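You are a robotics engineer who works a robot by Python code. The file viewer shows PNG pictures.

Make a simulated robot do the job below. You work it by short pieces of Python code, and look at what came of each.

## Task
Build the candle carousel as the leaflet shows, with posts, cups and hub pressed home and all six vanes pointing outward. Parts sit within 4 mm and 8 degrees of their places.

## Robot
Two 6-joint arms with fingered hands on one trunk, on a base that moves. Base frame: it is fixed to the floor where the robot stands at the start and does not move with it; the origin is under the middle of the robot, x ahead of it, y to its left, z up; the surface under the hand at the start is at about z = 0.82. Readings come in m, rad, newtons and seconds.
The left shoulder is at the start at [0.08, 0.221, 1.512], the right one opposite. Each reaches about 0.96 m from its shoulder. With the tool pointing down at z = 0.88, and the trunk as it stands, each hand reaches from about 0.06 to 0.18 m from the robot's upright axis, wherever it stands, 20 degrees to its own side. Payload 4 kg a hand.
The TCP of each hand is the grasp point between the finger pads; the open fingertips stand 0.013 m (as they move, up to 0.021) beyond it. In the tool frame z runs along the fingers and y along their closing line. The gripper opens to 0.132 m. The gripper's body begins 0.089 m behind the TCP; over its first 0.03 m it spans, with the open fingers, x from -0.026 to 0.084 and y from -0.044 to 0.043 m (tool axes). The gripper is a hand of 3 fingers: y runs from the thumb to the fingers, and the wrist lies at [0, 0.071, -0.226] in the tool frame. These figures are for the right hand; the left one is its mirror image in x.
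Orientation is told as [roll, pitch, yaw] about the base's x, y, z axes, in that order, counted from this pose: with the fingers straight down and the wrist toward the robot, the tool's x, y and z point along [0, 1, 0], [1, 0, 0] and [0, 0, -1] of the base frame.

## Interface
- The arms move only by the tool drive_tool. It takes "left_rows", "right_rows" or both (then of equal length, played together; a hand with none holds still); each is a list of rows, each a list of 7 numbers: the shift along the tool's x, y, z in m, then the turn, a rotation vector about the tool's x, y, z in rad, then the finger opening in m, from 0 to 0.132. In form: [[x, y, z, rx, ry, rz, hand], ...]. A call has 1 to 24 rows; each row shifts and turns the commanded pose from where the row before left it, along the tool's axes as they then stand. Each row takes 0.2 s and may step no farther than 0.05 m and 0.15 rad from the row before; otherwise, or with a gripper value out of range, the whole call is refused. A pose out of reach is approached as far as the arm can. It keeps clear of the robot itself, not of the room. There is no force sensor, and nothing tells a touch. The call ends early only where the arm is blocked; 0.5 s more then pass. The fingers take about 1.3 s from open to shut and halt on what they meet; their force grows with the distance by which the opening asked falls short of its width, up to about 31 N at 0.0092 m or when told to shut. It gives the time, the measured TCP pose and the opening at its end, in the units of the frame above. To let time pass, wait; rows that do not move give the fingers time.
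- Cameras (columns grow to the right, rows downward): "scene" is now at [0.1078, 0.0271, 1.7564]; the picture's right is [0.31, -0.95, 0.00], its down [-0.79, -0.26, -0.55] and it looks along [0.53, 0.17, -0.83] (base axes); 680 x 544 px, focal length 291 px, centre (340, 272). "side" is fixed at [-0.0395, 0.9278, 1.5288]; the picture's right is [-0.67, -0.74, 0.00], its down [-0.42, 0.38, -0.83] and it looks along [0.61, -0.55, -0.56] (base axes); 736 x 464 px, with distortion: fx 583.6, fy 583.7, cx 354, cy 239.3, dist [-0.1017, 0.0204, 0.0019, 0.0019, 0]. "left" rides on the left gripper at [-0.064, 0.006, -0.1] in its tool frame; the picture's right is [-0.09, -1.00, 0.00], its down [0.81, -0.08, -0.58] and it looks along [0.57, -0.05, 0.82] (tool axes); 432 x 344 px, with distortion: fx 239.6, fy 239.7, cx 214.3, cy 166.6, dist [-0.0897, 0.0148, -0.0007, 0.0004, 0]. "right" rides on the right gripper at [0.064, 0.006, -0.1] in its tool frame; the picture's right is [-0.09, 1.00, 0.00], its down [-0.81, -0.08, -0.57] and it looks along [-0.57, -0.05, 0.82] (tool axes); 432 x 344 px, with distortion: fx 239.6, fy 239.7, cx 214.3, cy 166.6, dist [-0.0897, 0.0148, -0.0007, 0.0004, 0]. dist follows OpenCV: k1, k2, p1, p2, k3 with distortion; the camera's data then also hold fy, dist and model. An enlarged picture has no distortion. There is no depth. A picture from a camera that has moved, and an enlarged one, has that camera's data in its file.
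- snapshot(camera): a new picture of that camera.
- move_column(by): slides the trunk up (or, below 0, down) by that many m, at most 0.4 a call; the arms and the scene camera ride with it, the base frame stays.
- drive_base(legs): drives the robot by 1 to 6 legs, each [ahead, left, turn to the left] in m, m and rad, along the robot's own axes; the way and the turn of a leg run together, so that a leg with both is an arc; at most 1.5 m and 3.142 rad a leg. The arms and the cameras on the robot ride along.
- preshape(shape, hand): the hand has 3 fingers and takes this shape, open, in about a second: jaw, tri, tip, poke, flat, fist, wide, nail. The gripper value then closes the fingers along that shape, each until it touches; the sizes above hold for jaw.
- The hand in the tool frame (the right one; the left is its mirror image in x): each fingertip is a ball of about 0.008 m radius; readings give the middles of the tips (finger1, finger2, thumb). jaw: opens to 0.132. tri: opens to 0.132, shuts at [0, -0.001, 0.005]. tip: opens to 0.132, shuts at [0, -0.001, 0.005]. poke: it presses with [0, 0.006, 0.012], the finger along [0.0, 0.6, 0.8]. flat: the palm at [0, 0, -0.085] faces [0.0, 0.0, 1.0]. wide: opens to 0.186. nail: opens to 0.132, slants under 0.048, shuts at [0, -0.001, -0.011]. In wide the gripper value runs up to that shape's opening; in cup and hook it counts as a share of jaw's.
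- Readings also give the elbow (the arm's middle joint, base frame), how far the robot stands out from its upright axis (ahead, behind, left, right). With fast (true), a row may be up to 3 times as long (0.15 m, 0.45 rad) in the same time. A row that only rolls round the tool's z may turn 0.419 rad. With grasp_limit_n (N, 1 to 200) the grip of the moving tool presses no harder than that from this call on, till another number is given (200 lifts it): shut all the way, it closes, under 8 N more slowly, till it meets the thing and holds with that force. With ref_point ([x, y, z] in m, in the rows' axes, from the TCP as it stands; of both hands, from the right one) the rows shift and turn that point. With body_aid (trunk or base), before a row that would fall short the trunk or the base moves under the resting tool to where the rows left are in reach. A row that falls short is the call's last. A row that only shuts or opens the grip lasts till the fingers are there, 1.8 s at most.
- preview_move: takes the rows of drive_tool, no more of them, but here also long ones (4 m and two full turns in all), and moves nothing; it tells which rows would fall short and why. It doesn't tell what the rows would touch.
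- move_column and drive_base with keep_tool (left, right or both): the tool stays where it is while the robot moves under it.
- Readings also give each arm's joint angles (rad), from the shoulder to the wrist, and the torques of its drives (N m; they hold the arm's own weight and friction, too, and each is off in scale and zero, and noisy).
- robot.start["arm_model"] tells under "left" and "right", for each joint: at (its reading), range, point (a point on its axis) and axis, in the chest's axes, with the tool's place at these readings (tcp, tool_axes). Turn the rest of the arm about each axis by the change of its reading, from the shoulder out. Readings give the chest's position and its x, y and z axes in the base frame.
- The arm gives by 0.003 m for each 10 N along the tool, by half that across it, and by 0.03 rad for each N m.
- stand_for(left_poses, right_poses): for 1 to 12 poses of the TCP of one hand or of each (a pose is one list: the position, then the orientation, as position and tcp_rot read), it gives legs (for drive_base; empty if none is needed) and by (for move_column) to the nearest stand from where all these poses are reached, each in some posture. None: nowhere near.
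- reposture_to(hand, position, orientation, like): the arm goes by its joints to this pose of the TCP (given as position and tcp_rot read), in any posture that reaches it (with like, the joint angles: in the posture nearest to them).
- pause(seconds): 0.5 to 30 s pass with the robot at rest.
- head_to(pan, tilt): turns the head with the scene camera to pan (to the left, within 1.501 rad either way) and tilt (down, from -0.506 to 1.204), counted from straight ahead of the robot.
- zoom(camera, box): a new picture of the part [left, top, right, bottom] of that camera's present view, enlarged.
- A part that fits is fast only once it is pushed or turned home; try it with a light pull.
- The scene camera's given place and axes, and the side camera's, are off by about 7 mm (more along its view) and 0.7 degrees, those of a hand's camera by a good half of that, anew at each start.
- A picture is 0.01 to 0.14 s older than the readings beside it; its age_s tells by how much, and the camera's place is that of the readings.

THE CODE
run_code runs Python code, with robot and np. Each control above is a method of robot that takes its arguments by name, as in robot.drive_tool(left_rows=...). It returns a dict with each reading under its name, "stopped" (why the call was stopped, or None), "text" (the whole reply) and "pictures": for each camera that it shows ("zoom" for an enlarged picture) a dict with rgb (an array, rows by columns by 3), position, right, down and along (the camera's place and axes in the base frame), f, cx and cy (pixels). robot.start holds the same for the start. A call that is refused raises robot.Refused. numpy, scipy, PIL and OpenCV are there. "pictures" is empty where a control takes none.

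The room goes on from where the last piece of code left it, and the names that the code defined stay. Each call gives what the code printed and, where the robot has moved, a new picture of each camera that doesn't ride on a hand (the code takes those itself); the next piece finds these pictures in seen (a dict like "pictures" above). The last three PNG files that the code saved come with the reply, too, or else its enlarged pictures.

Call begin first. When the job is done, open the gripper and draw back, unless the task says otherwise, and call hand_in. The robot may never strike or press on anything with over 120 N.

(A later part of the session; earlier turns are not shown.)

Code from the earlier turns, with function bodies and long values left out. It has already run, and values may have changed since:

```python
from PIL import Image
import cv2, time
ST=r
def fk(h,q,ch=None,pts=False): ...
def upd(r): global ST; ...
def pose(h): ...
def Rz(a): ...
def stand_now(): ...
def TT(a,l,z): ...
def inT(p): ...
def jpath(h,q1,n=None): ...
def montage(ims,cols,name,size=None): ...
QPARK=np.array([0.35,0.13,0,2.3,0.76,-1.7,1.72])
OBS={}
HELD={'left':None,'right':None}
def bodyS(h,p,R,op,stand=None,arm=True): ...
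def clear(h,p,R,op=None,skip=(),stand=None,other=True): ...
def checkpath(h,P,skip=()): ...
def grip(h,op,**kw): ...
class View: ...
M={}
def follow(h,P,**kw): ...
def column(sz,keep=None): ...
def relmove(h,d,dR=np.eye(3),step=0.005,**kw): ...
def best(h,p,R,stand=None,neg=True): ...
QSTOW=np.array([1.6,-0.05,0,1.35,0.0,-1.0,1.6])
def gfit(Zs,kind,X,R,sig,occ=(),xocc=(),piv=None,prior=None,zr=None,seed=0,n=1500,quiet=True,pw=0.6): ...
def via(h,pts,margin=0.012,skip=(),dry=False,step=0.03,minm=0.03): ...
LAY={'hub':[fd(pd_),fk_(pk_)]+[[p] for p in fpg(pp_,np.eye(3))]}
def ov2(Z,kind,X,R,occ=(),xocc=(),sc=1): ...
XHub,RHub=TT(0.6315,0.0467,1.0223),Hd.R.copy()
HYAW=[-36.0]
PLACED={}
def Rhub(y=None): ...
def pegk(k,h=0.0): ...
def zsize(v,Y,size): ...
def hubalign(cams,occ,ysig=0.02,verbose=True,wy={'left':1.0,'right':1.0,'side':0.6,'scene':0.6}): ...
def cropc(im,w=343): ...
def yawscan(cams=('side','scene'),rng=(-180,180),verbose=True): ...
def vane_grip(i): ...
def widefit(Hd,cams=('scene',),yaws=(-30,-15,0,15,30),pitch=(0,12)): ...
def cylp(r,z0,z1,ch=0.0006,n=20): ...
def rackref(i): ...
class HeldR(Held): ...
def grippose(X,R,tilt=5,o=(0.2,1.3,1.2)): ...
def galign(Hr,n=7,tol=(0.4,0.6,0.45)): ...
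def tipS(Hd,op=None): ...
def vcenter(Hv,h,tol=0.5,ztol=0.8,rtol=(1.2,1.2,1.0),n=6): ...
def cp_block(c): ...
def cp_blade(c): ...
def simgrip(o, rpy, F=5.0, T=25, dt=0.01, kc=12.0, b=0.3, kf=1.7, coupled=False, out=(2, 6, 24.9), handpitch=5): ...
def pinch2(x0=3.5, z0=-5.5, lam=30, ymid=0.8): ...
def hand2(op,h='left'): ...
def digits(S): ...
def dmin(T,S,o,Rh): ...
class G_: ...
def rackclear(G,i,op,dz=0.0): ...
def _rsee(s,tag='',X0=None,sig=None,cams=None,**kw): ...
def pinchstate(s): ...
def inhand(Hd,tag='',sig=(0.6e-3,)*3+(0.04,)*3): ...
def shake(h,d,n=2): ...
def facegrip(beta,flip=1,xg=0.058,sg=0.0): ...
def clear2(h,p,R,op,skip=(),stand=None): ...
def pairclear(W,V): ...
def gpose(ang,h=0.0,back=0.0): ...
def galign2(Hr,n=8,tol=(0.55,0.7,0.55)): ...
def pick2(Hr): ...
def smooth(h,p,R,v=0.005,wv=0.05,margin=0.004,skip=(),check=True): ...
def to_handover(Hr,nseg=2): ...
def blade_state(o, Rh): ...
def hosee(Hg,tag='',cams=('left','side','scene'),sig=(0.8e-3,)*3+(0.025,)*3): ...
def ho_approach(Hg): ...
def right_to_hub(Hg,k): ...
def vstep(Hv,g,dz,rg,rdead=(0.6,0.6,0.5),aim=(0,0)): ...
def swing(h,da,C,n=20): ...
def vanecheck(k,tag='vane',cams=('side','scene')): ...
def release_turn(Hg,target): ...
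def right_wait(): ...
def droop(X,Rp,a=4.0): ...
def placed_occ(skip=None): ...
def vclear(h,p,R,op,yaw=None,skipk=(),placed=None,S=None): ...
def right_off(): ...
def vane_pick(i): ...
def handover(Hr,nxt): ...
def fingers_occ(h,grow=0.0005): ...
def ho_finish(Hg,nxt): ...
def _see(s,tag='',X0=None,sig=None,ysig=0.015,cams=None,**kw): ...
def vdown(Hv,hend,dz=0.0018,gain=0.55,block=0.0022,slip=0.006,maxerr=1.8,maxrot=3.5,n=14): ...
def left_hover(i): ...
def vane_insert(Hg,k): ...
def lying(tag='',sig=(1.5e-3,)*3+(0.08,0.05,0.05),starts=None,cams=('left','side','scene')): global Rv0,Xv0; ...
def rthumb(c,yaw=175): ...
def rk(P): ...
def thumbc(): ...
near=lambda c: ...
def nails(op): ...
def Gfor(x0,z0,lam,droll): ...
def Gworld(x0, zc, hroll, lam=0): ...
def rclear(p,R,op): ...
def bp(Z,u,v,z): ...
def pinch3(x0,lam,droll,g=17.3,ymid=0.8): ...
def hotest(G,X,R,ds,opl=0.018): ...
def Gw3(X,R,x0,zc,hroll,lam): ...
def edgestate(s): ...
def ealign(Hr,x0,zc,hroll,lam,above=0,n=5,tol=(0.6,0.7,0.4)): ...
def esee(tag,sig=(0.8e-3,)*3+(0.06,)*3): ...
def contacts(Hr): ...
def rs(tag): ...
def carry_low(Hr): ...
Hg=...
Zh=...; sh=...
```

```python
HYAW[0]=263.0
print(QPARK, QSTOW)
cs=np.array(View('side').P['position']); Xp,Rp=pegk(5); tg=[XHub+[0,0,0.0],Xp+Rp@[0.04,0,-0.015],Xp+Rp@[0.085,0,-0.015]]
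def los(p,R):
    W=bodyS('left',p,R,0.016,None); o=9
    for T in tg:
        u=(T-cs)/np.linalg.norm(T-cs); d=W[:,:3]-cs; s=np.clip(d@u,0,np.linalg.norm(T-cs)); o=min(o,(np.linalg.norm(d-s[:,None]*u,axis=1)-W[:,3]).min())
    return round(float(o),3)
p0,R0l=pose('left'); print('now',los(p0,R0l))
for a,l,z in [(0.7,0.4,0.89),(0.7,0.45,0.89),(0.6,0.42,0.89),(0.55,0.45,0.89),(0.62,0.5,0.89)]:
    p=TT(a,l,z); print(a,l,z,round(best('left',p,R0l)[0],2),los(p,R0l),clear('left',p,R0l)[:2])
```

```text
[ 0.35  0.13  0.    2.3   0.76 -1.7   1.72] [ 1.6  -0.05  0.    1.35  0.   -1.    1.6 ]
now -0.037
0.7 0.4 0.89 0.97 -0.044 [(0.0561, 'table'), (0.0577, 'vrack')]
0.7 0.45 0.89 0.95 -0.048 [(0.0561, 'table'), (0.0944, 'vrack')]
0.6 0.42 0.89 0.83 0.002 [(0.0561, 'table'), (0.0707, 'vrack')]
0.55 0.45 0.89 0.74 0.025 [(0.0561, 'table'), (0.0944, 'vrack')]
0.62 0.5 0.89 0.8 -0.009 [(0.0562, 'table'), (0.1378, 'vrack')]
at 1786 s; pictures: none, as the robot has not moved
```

```python
via('left',[(pose('left')[0]+[0,0,0.03],R0l),(TT(0.66,0.45,0.90),R0l),(TT(0.54,0.46,0.895),R0l)],margin=0.012)
_hubalign0=hubalign
FREEZE=[True]
def hubalign(cams,occ,ysig=0.02,verbose=True,wy={'left':1.0,'right':1.0,'side':0.2,'scene':1.0}):
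    if not FREEZE[0]: return _hubalign0(cams,occ,ysig,verbose,wy)
    return _hubalign0(cams,occ,0.0,verbose,wy)
HYAW[0]=263.0
print(right_to_hub(Hg,5))
montage(Hg.pics()+Hg.hpics(),2,'m.png',(700,560))
```

```text
leg [0.6949 0.339  0.9031] (0.0367, 'vrack') 0.843 0.03
   leg [0.66 0.45 0.9 ] (0.0586, 'vrack') 0.843 0.02
   leg [0.54  0.46  0.895] (0.0611, 'table') 0.701 0.02
   leg [0.5011 0.2138 0.9802] (0.0251, 'vp') 0.231 0.04
   leg [0.4911 0.1988 1.1152] (0.0251, 'vp') 0.511 0.03
   leg [0.5475 0.0089 1.1127] (0.0156, 'vp') 0.348 0.04
   hub yaw 263.0 side:263.0/[-2.2  2.2  0.3]/0.59/206 scene:263.0/[-2.1  1.4  0.4]/0.66/144
high    t=1800.1 mouth rad/tan/up [ 0.4 -2.  65.9] rot [ 0.3 -0.   0.2] | in hand [-36.9  -0.7  51.4] op 0.0001 sc 0.69 [218, 101]
   hub yaw 263.0 side:263.0/[-2.4  2.4  0.7]/0.60/206 scene:263.0/[-2.1  1.5  0.3]/0.65/166
hover   t=1802.1 mouth rad/tan/up [ 0.1 -0.9 27.2] rot [ 0.7 -0.1  0.1] | in hand [-38.6  -0.5  51.2] op 0.0001 sc 0.68 [214, 102]
True
at 1802 s; pictures: scene, side, m.png
```

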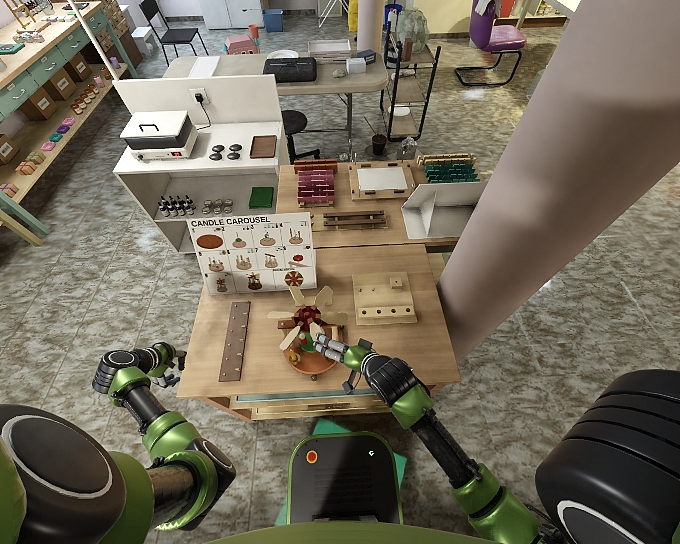

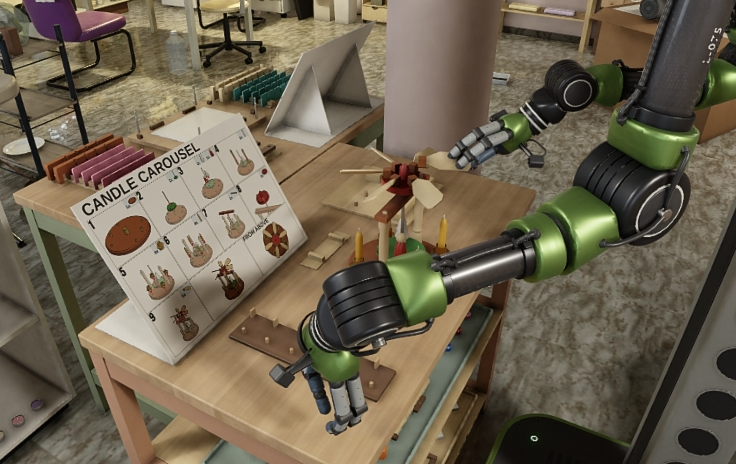

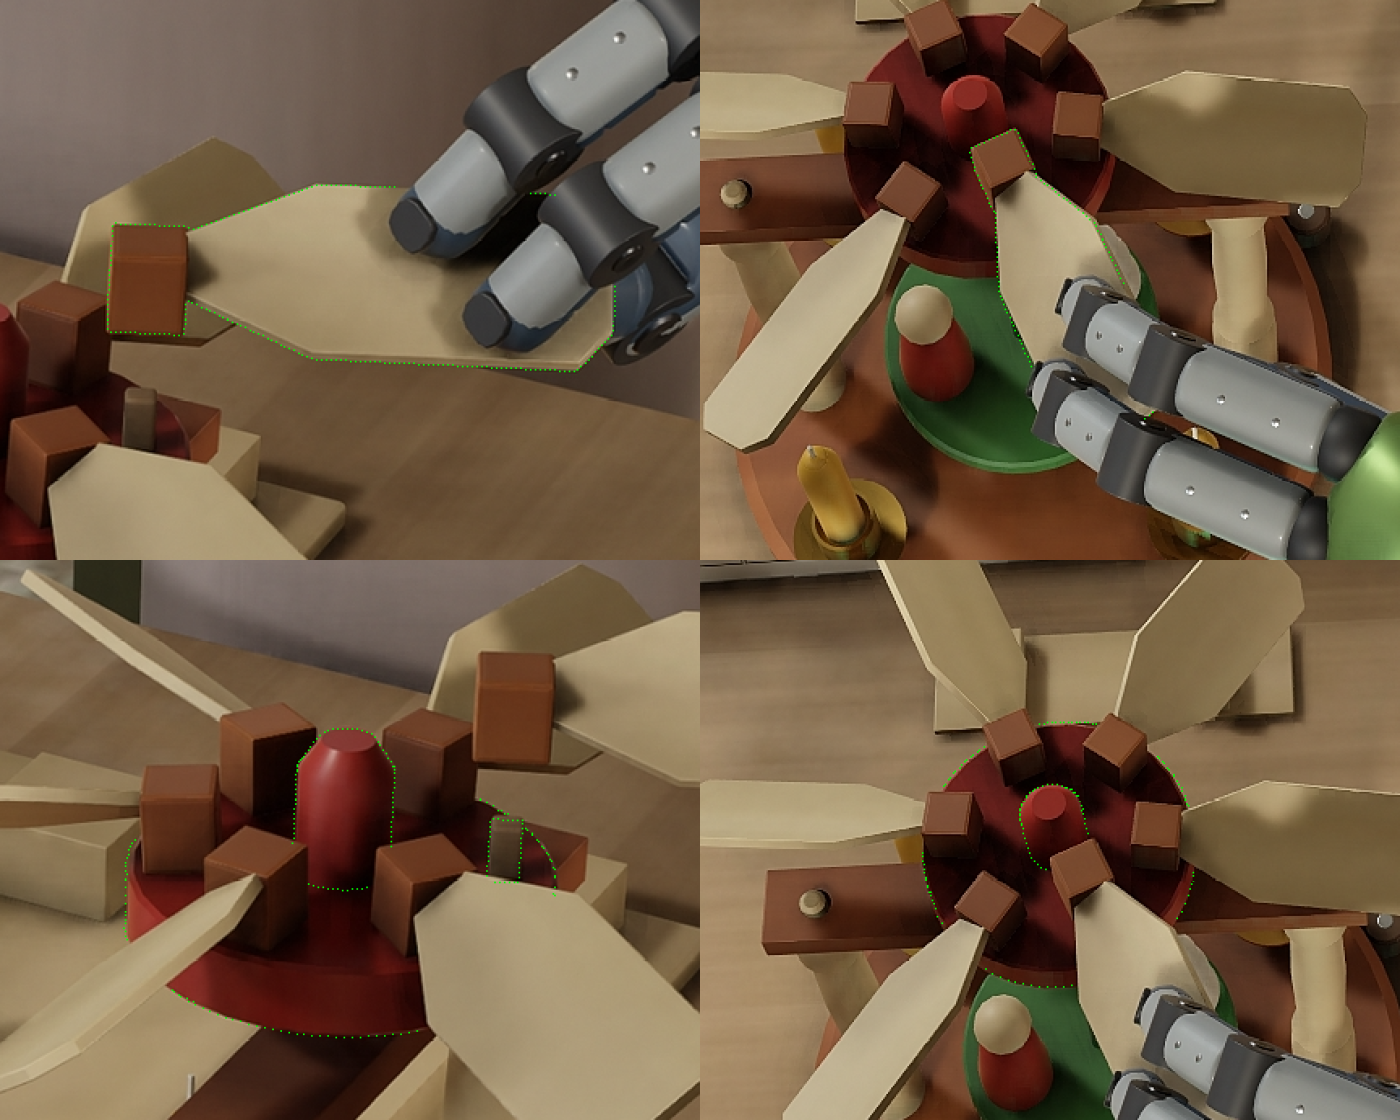

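```python
a=robot.zoom(camera='scene',box=[230,370,470,544])['pictures']['zoom']['rgb']; b=robot.zoom(camera='side',box=[400,270,700,464])['pictures']['zoom']['rgb']
montage([a,b],2,'m.png')
```

```text
at 1802 s; pictures: m.png
```

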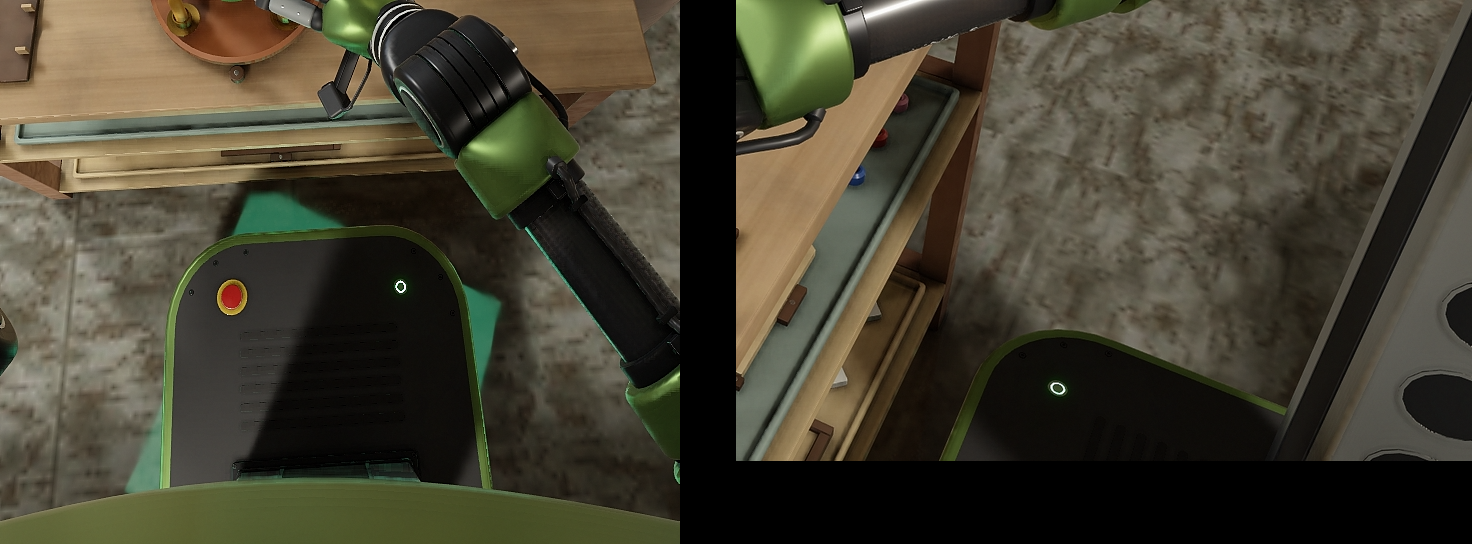

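```python
Hg.sig=(0.9e-3,)*3+(0.015,)*3
ok=vcenter(Hg,0.0128,tol=0.5,ztol=1.0,rtol=(1.3,1.3,1.2),n=8)
if ok: print(vdown(Hg,0.0003))
montage(Hg.pics()+Hg.hpics(),2,'m.png',(700,560))
```

```text
hub yaw 263.0 side:263.0/[-2.4  2.5  0.8]/0.61/195 scene:263.0/[-2.1  1.4  0.2]/0.66/175
centre  t=1803.1 mouth rad/tan/up [ 0.5  0.1 15.1] rot [0.3 0.3 0.4] | in hand [-36.4  -0.1  50. ] op 0.0001 sc 0.65 [213, 97]
   hub yaw 263.0 side:263.0/[-2.4  2.6  0.9]/0.60/188 scene:263.0/[-1.9  1.4  0.1]/0.66/186
centre  t=1803.6 mouth rad/tan/up [-0.1 -0.5 13.8] rot [-0.2  0.5  0.7] | in hand [-36.4   1.   51.1] op 0.0001 sc 0.66 [213, 97]
   hub yaw 263.0 side:263.0/[-2.5  2.7  0.9]/0.60/186 scene:263.0/[-1.9  1.5  0. ]/0.66/186
centre  t=1804.2 mouth rad/tan/up [ 0.3 -0.9 14. ] rot [-0.9  0.5  0.1] | in hand [-37.3   1.1  51.5] op 0.0001 sc 0.67 [212, 98]
   hub yaw 263.0 side:263.0/[-2.5  2.8  1. ]/0.60/181 scene:263.0/[-1.9  1.5  0.1]/0.66/178
centre  t=1804.8 mouth rad/tan/up [-0.1  0.2 12.5] rot [-1.5 -0.2  0.2] | in hand [-37.1   0.5  49.1] op 0.0001 sc 0.66 [211, 99]
   hub yaw 263.0 side:263.0/[-2.5  2.7  0.9]/0.60/186 scene:263.0/[-1.9  1.5  0.1]/0.66/186
centre  t=1805.3 mouth rad/tan/up [-0.1  0.7 12. ] rot [-0.5 -0.5 -0.4] | in hand [-37.3  -0.2  48.7] op 0.0001 sc 0.67 [210, 102]
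   hub yaw 263.0 side:263.0/[-2.5  2.8  1. ]/0.60/185 scene:263.0/[-2.1  1.5  0.2]/0.66/185
centre  t=1805.7 mouth rad/tan/up [-0.1  0.7 12.1] rot [-0.7 -0.6 -0.7] | in hand [-38.   -0.3  49.6] op 0.0001 sc 0.67 [210, 104]
   hub yaw 263.0 side:263.0/[-2.5  2.8  1. ]/0.60/188 scene:263.0/[-1.9  1.5  0. ]/0.66/179
centre  t=1806.2 mouth rad/tan/up [-0.5  0.3 13. ] rot [-0.1 -0.3 -0.5] | in hand [-37.7  -1.1  49.7] op 0.0001 sc 0.67 [210, 103]
   hub yaw 263.0 side:263.0/[-2.5  2.7  0.9]/0.61/181 scene:263.0/[-1.8  1.5 -0. ]/0.66/183
centre  t=1806.8 mouth rad/tan/up [-0.2 -0.2 12.3] rot [-0.5 -0.5 -0.7] | in hand [-37.5  -1.4  49.3] op 0.0001 sc 0.67 [213, 104]
   centred
   hub yaw 263.0 side:263.0/[-2.6  2.9  1. ]/0.61/177 scene:263.0/[-1.9  1.4 -0. ]/0.66/186
down    t=1807.4 mouth rad/tan/up [ 0.2  0.2 11. ] rot [-0.9 -0.2 -0.5] | in hand [-38.3  -1.1  48.8] op 0.0001 sc 0.67 [211, 104]
   hub yaw 263.0 side:263.0/[-2.6  2.9  1. ]/0.60/170 scene:263.0/[-2.   1.4  0.2]/0.66/186
down    t=1808.0 mouth rad/tan/up [0.1 0.  8.7] rot [-0.6 -0.3 -0.8] | in hand [-38.2  -0.9  49.7] op 0.0001 sc 0.68 [211, 105]
   hub yaw 263.0 side:263.0/[-2.7  3.   1.1]/0.59/166 scene:263.0/[-2.1  1.4  0.1]/0.66/188
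down    t=1808.7 mouth rad/tan/up [ 0.8 -0.1  7. ] rot [-0.7 -0.5 -0.2] | in hand [-38.4  -1.2  50.4] op 0.0001 sc 0.68 [211, 103]
   hub yaw 263.0 side:263.0/[-2.4  3.   1.2]/0.60/162 scene:263.0/[-1.9  1.4  0.2]/0.66/186
down    t=1809.4 mouth rad/tan/up [ 0.8 -0.3  5.7] rot [-0.9 -0.6 -0. ] | in hand [-39.2  -0.   48.2] op 0.0001 sc 0.67 [199, 105]
   hub yaw 263.0 side:263.0/[-2.   2.7  0.8]/0.60/161 scene:263.0/[-1.7  1.4  0.2]/0.64/188
down    t=1809.9 mouth rad/tan/up [ 0.9 -0.2  3.3] rot [-0.8 -0.7 -0. ] | in hand [-38.9  -0.8  48.3] op 0.0001 sc 0.68 [197, 104]
   hub yaw 263.0 side:263.0/[-2.1  2.1  0.3]/0.61/158 scene:263.0/[-2.2  1.3  0.3]/0.64/189
down    t=1810.4 mouth rad/tan/up [ 0.1 -0.2  2.5] rot [-0.9  0.1 -0.4] | in hand [-38.5  -0.7  50.4] op 0.0001 sc 0.66 [205, 99]
   hub yaw 263.0 side:263.0/[-1.9  1.5  0.3]/0.61/149 scene:263.0/[-2.3  0.7  0.4]/0.64/191
down    t=1810.9 mouth rad/tan/up [ 0.2 -0.3  1.6] rot [-1.2  0.5 -0.1] | in hand [-39.   -0.7  49.7] op 0.0001 sc 0.68 [197, 104]
   hub yaw 263.0 side:263.0/[-2.   1.2  0.5]/0.61/148 scene:263.0/[-2.1  0.1  0.6]/0.64/190
down    t=1811.5 mouth rad/tan/up [0.3 0.2 1.2] rot [-1.7  1.9  0.2] | in hand [-38.8   1.9  49.2] op 0.0001 sc 0.67 [193, 104]
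there
at 1811 s; pictures: scene, side, m.png
```

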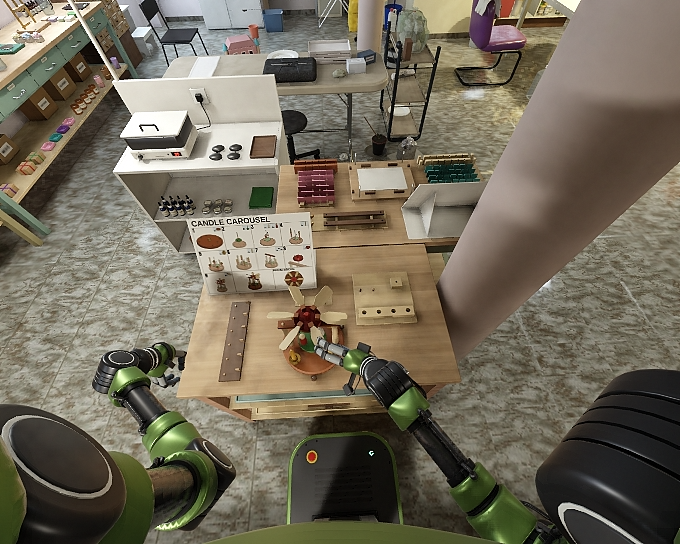

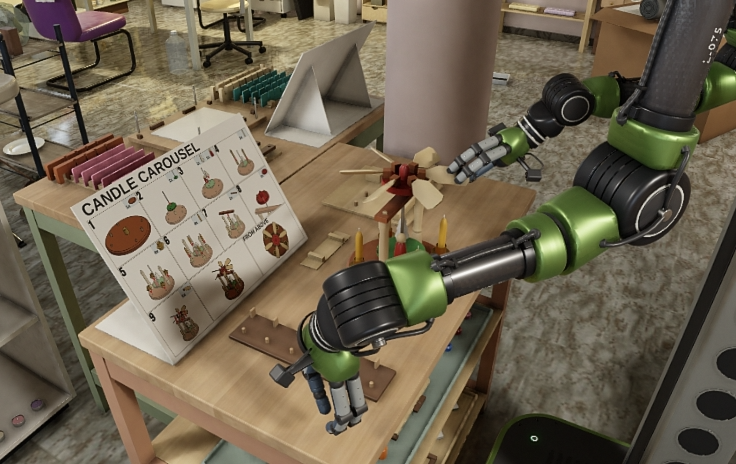

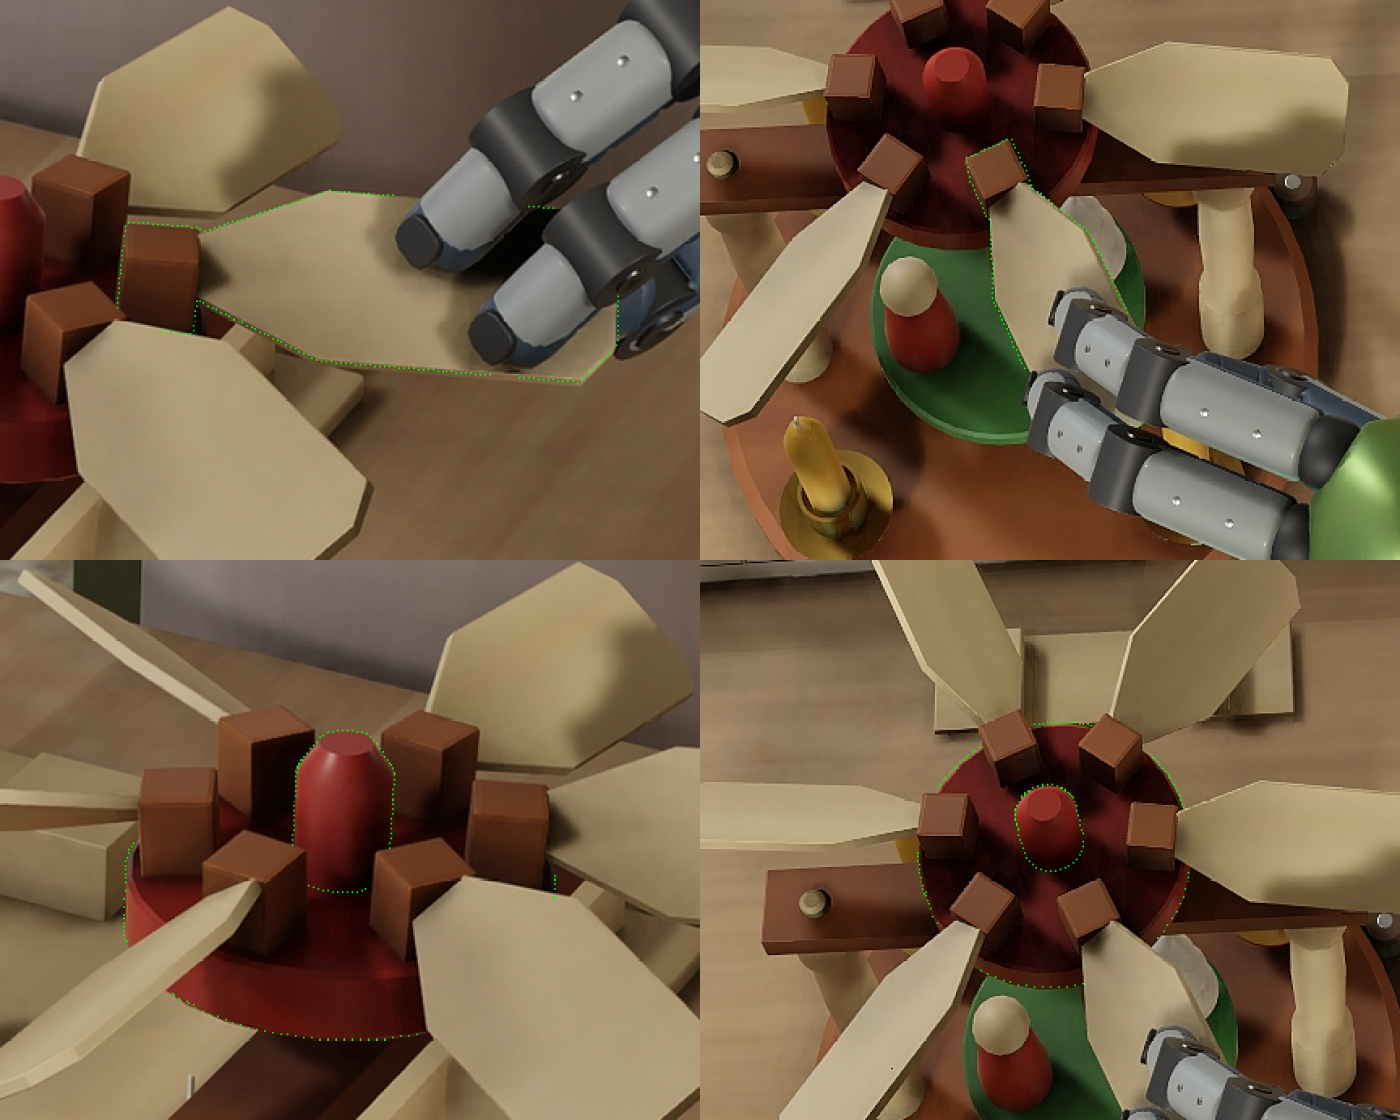

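```python
relmove('right',[0,0,0.0015],step=0.002)
grip('right',0.008,grasp_limit_n=200); HELD['right']=None; PLACED[5]=0.0; upd(robot.pause(seconds=0.8)); yawscan(rng=(-15,15))
vanecheck(5); montage(vanecheck.p,2,'m.png',(800,640))
C=XHub+TT(0.001,-0.0005,0)-TT(0,0,0); p0,Ra=pose('right')
P=[(C+Rz(np.radians(a))@(p0-C),Rz(np.radians(a))@Ra) for a in np.linspace(0,72,37)]
print(checkpath('right',P,('vp','hub'))); pe,Re=P[-1]; print([round(best('right',pe-Re[:,2]*b,Re)[0],2) for b in (0,0.04,0.075)], clear('right',pe-Re[:,2]*0.075,Re,0.03))
```

```text
yawscan t=1814.2 263.5 score 1.14 2nd 0.52
   hub yaw 263.5 side:263.5/[-2.1  0.8  0.6]/0.60/146 scene:263.5/[-2.4 -0.2  0.6]/0.63/192
vane k=5 at 203.5 mouth [ 0.1 -0.5  1.9] rot [ 0.1  3.3 -0.6] sc 0.69
((0.0152, 'xbar'), np.float64(0.396), np.float64(0.12), 0.0622)
[np.float64(0.4), np.float64(0.36), np.float64(0.33)] [(0.0298, 'vp'), (0.0771, 'xbar'), (0.0899, 'post1#1')]
at 1814 s; pictures: scene, side, m.png
```

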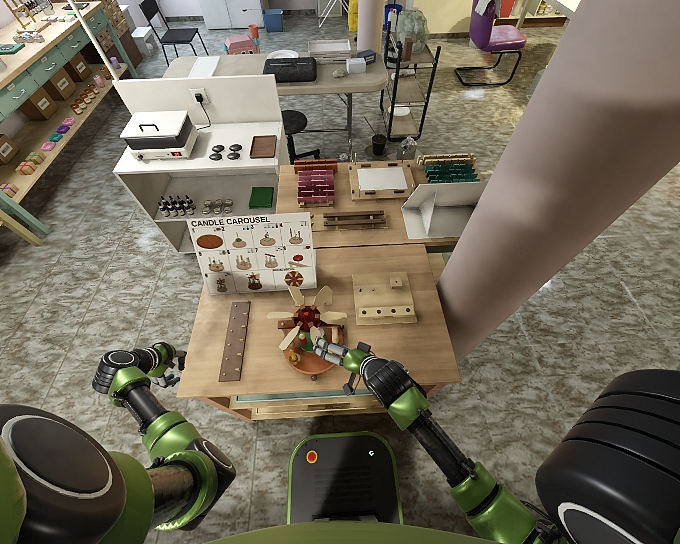

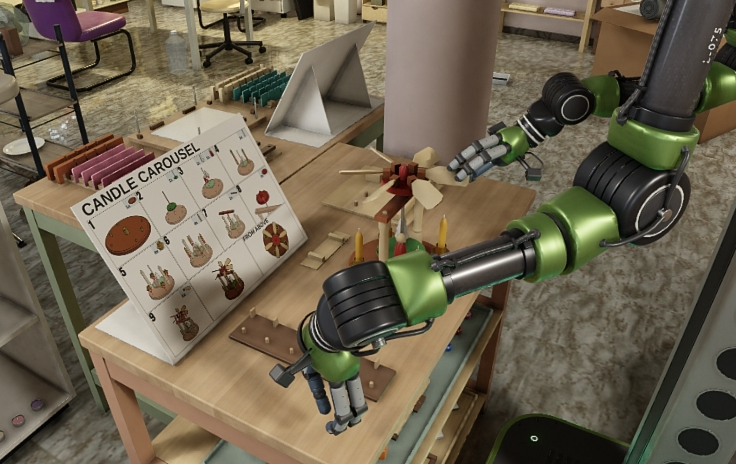

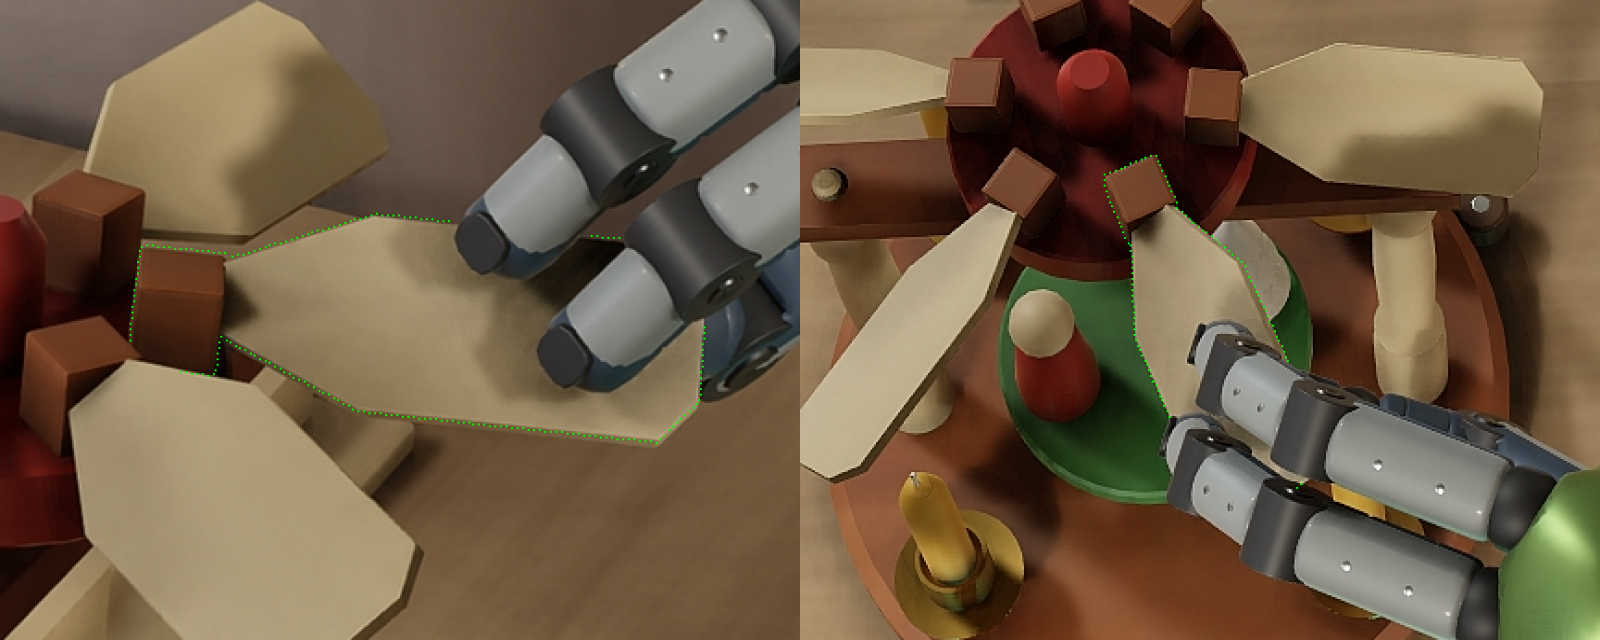

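```python
target=329.5; y0=HYAW[0]; tot=target-y0
swing('right',tot/2+2,C); HYAW[0]=y0+tot/2; upd(robot.pause(seconds=0.5)); yawscan(rng=(-20,20))
da=target-HYAW[0]; assert abs(da)<45; swing('right',da,C); HYAW[0]=target; upd(robot.pause(seconds=0.5)); yawscan(rng=(-20,20))
vanecheck(5); montage(vanecheck.p,2,'m.png',(800,640))
```

```text
yawscan t=1819.0 293.0 score 0.95 2nd 0.47
   yawscan t=1823.7 328.5 score 0.97 2nd 0.48
   hub yaw 328.5 side:328.5/[-1.8  1.6  0. ]/0.61/149 scene:328.5/[-2.   1.2  0.5]/0.66/188
vane k=5 at 268.5 mouth [-0.3  0.   0.3] rot [0.3 3.3 0.1] sc 0.67
at 1824 s; pictures: scene, side, m.png
```

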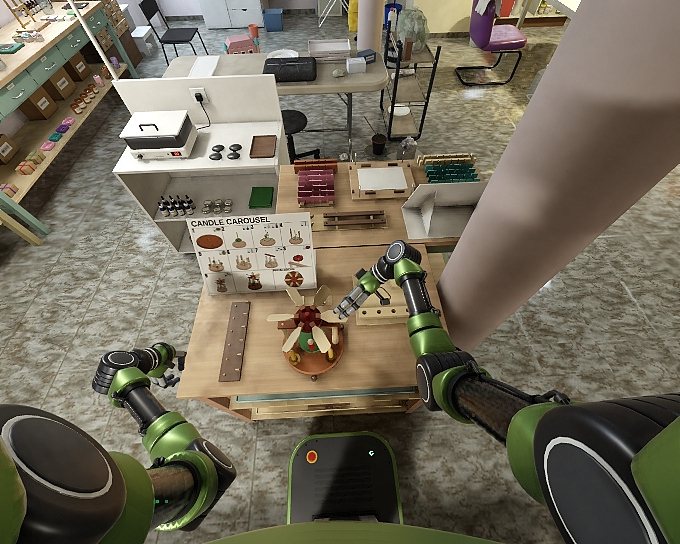

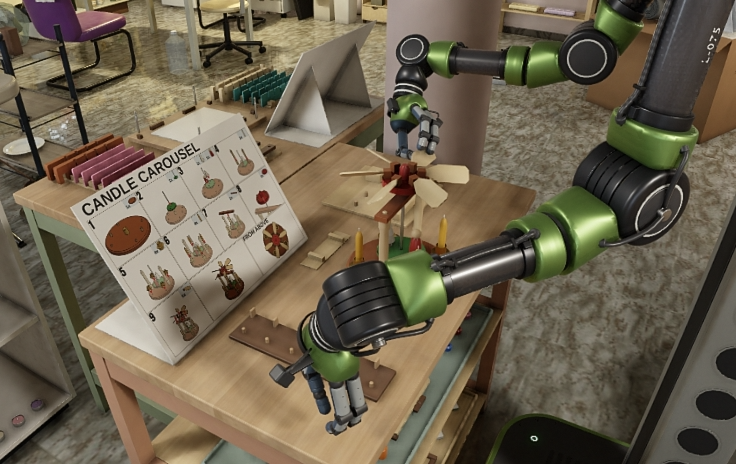

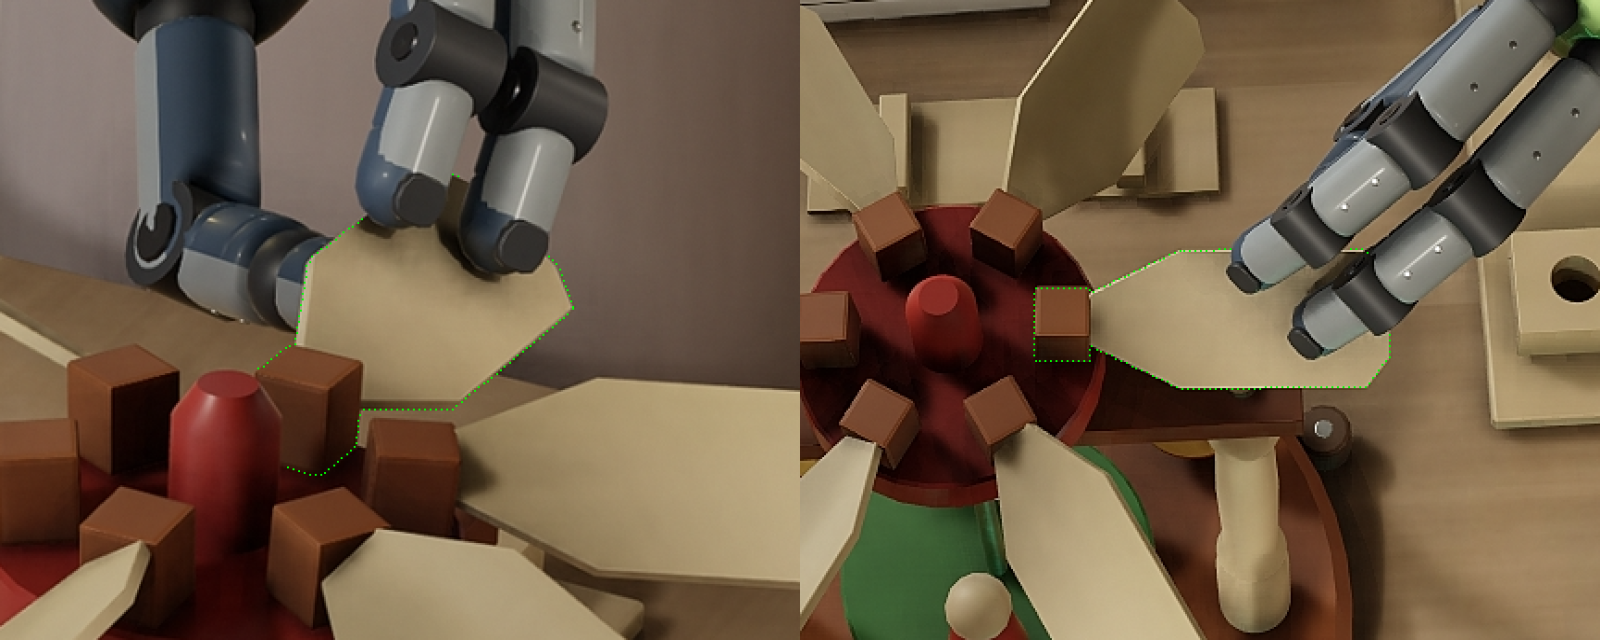

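```python
right_off(); upd(robot.pause(seconds=2)); yawscan(rng=(-20,20))
ims=[]
for k in range(6):
    vanecheck(k); ims+=vanecheck.p
montage(ims,4,'m.png',(430,344))
```

```text
off clear 3.9
   yawscan t=1830.1 328.0 score 1.16 2nd 0.46
   hub yaw 328.0 side:328.0/[-1.8  1.7  0. ]/0.62/146 scene:328.0/[-2.   1.2  0.2]/0.66/189
vane k=0 at 328.0 mouth [0.  0.6 0.1] rot [3.1 5.3 0.2] sc 0.66
   hub yaw 328.0 side:328.0/[-1.8  1.7  0. ]/0.62/146 scene:328.0/[-2.   1.2  0.1]/0.66/189
vane k=1 at 28.0 mouth [-0.1  0.7  0.7] rot [2.9 4.4 0.1] sc 0.65
   hub yaw 328.0 side:328.0/[-1.8  1.7  0.1]/0.62/146 scene:328.0/[-1.9  1.2  0.1]/0.66/189
vane k=2 at 88.0 mouth [-0.2  0.4  0.9] rot [1.  3.4 0.1] sc 0.65
   hub yaw 328.0 side:328.0/[-1.9  1.8  0.1]/0.62/146 scene:328.0/[-1.9  1.3 -0. ]/0.66/189
vane k=3 at 148.0 mouth [0.1 0.5 1.4] rot [ 3.1  2.2 -0.3] sc 0.67
   hub yaw 328.0 side:328.0/[-1.9  1.8  0.1]/0.62/146 scene:328.0/[-1.9  1.3 -0. ]/0.66/189
vane k=4 at 208.0 mouth [0.2 0.1 1.3] rot [-0.9  3.3 -0.1] sc 0.69
   hub yaw 328.0 side:328.0/[-1.9  1.8  0.1]/0.62/146 scene:328.0/[-1.9  1.3 -0.1]/0.67/189
vane k=5 at 268.0 mouth [-0.3  0.3  0.2] rot [0.4 4.1 0.2] sc 0.69
at 1830 s; pictures: scene, side, m.png
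```

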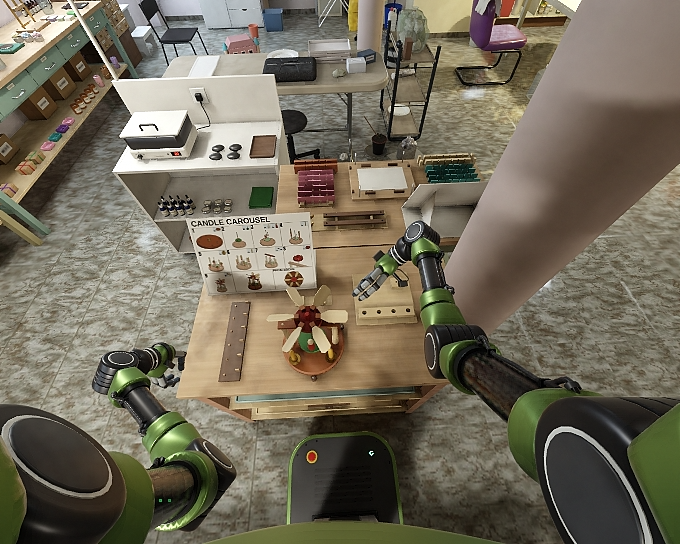

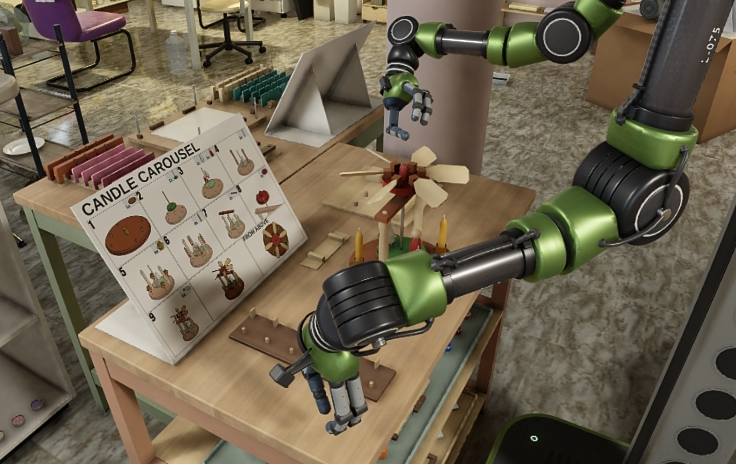

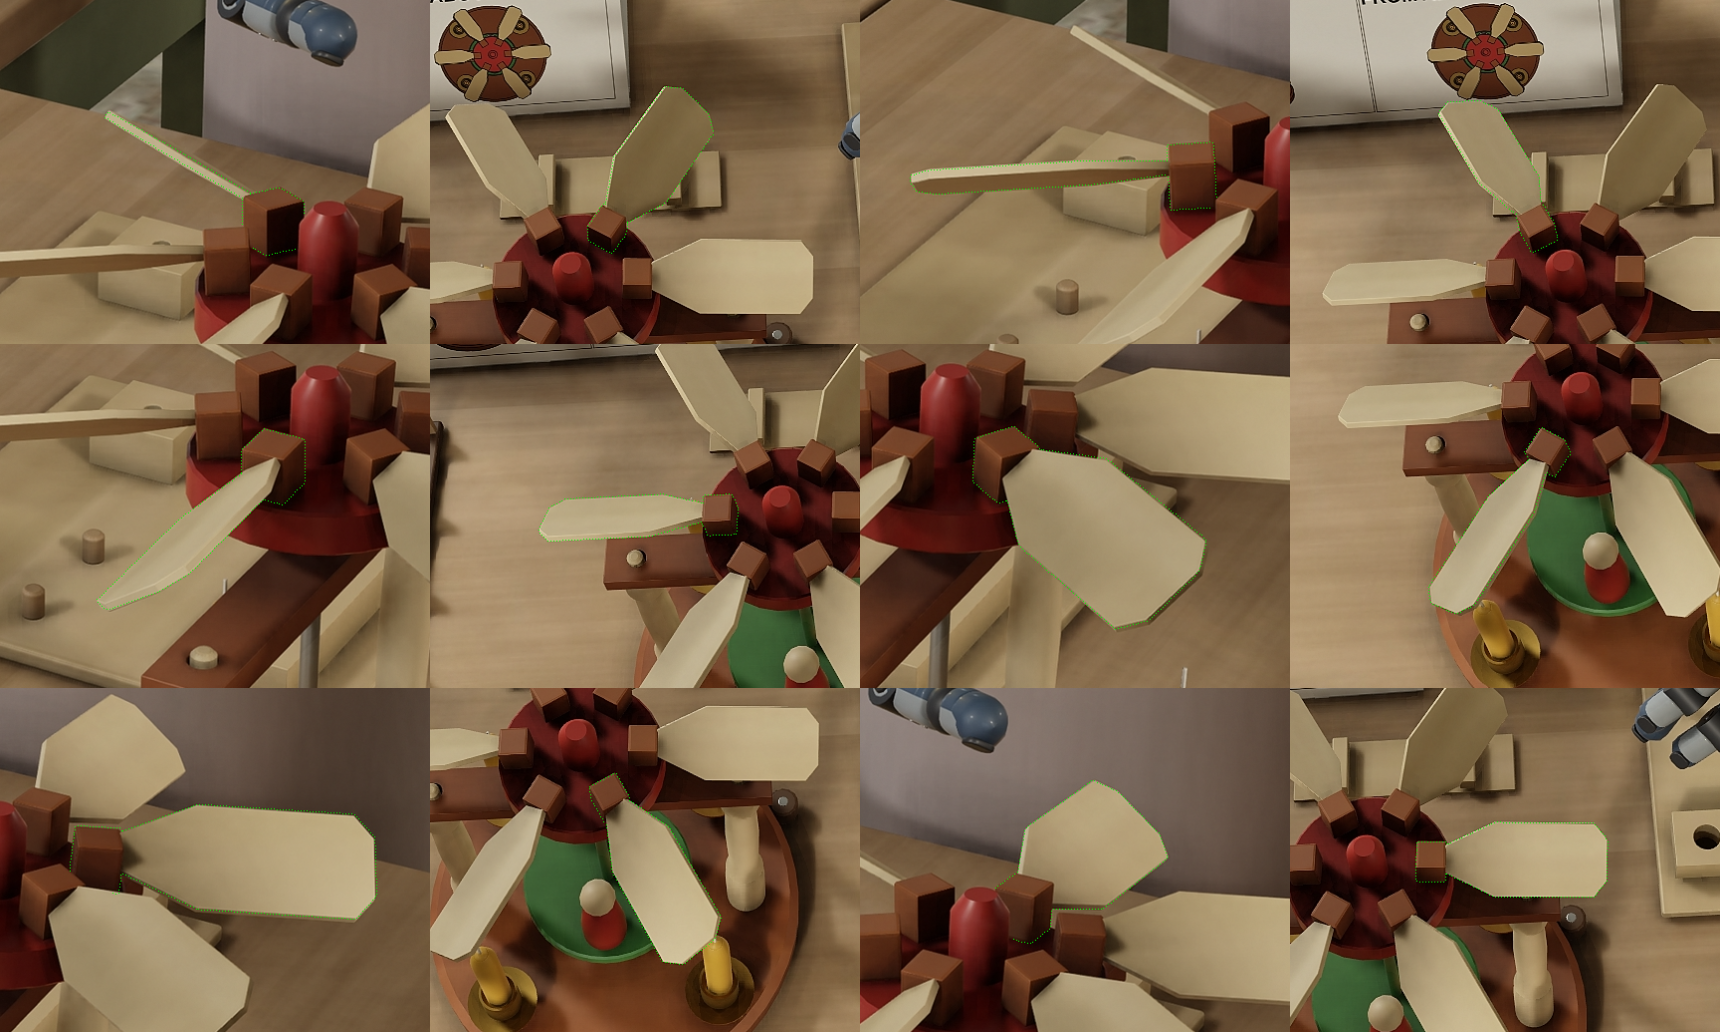

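```python
print(OBS.keys()); print(inT(pose('right')[0]), ST['right_joint angles'], ST['left_joint angles'])
for h in ('right','left'):
    for nm,q in (('park',QPARK),):
        p,R=fk(h,q); P=jpath(h,q); print(h,nm,inT(p),checkpath(h,P,()))
```

```text
dict_keys(['table', 'pillar', 'base', 'bush', 'pegpL', 'pegpR', 'pegcFL', 'pegcFR', 'pegcNL', 'pegcNR', 'tray', 'rack', 'farlow', 'farleaf', 'tree#0', 'tree#1', 'tree#2', 'post1#0', 'post1#1', 'post2#0', 'post2#1', 'cup4#0', 'cup4#1', 'cup3#0', 'cup3#1', 'cup2#0', 'cup2#1', 'vrack', 'cup1#0', 'cup1#1', 'c1#0', 'c1#1', 'c2#0', 'c2#1', 'c3#0', 'c3#1', 'c4#0', 'c4#1', 'leaf0', 'leaf1', 'leaf2', 'leaf3', 'leaf4', 'leaf5', 'leaf6', 'leaf7', 'leaf8', 'leaf9', 'leaf10', 'leaf11', 'leaf12', 'leaf13', 'leaf14', 'leaf15', 'leaf16', 'leaf17', 'leaf18', 'leaf19', 'leaf20', 'leaf21', 'leaf22', 'leaf23', 'leaf24', 'leaf25', 'barstand', 'xbar', 'rotor#0', 'rotor#s0', 'rotor#s1', 'rotor#s2', 'rotor#s3', 'rotor#s4', 'rotor#s5', 'fig#0', 'fig#1', 'hub#0', 'hub#1', 'vp'])
[ 0.6887 -0.1029  1.0689] [0.063, 0.463, 0.0, 1.031, 0.724, -1.662, -2.615] [0.878, -0.017, 0.0, 1.497, 0.635, -1.307, 1.716]
right park [ 0.7183 -0.3374  1.2654] ((0.033, 'vp'), np.float64(0.253), np.float64(0.13), 0.0304)
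left park [0.7179 0.2751 1.2663] ((0.0867, 'table'), np.float64(0.255), np.float64(0.06), 0.0619)
at 1830 s; pictures: none, as the robot has not moved
```

```python
t,Rm=pose('right'); smooth('right',t+[0,0,0.04]-Rm[:,2]*0.02,Rm,v=0.012)
for h in ('right','left'):
    P=jpath(h,QPARK); c=checkpath(h,P,()); print(h,c); assert c[0][0]>0.025 and c[1]>0.1
    follow(h,P); grip(h,0.06,grasp_limit_n=200)
upd(robot.pause(seconds=2))
C0=TT(0.632,0.047,0.94)
a=zsize(View('side'),C0,0.17)['rgb']; b=zsize(View('scene'),C0,0.15)['rgb']
montage([a,b],2,'m.png',None)
c=robot.zoom(camera='scene',box=[195,205,325,300])['pictures']['zoom']['rgb']; Image.fromarray(cv2.resize(c,None,fx=2,fy=2,interpolation=cv2.INTER_CUBIC)).save('leaf.png')
```

```text
right ((0.0633, 'vp'), np.float64(0.234), np.float64(0.13), 0.0575)
left ((0.0876, 'table'), np.float64(0.255), np.float64(0.06), 0.0628)
at 1847 s; pictures: scene, side, m.png, leaf.png
```

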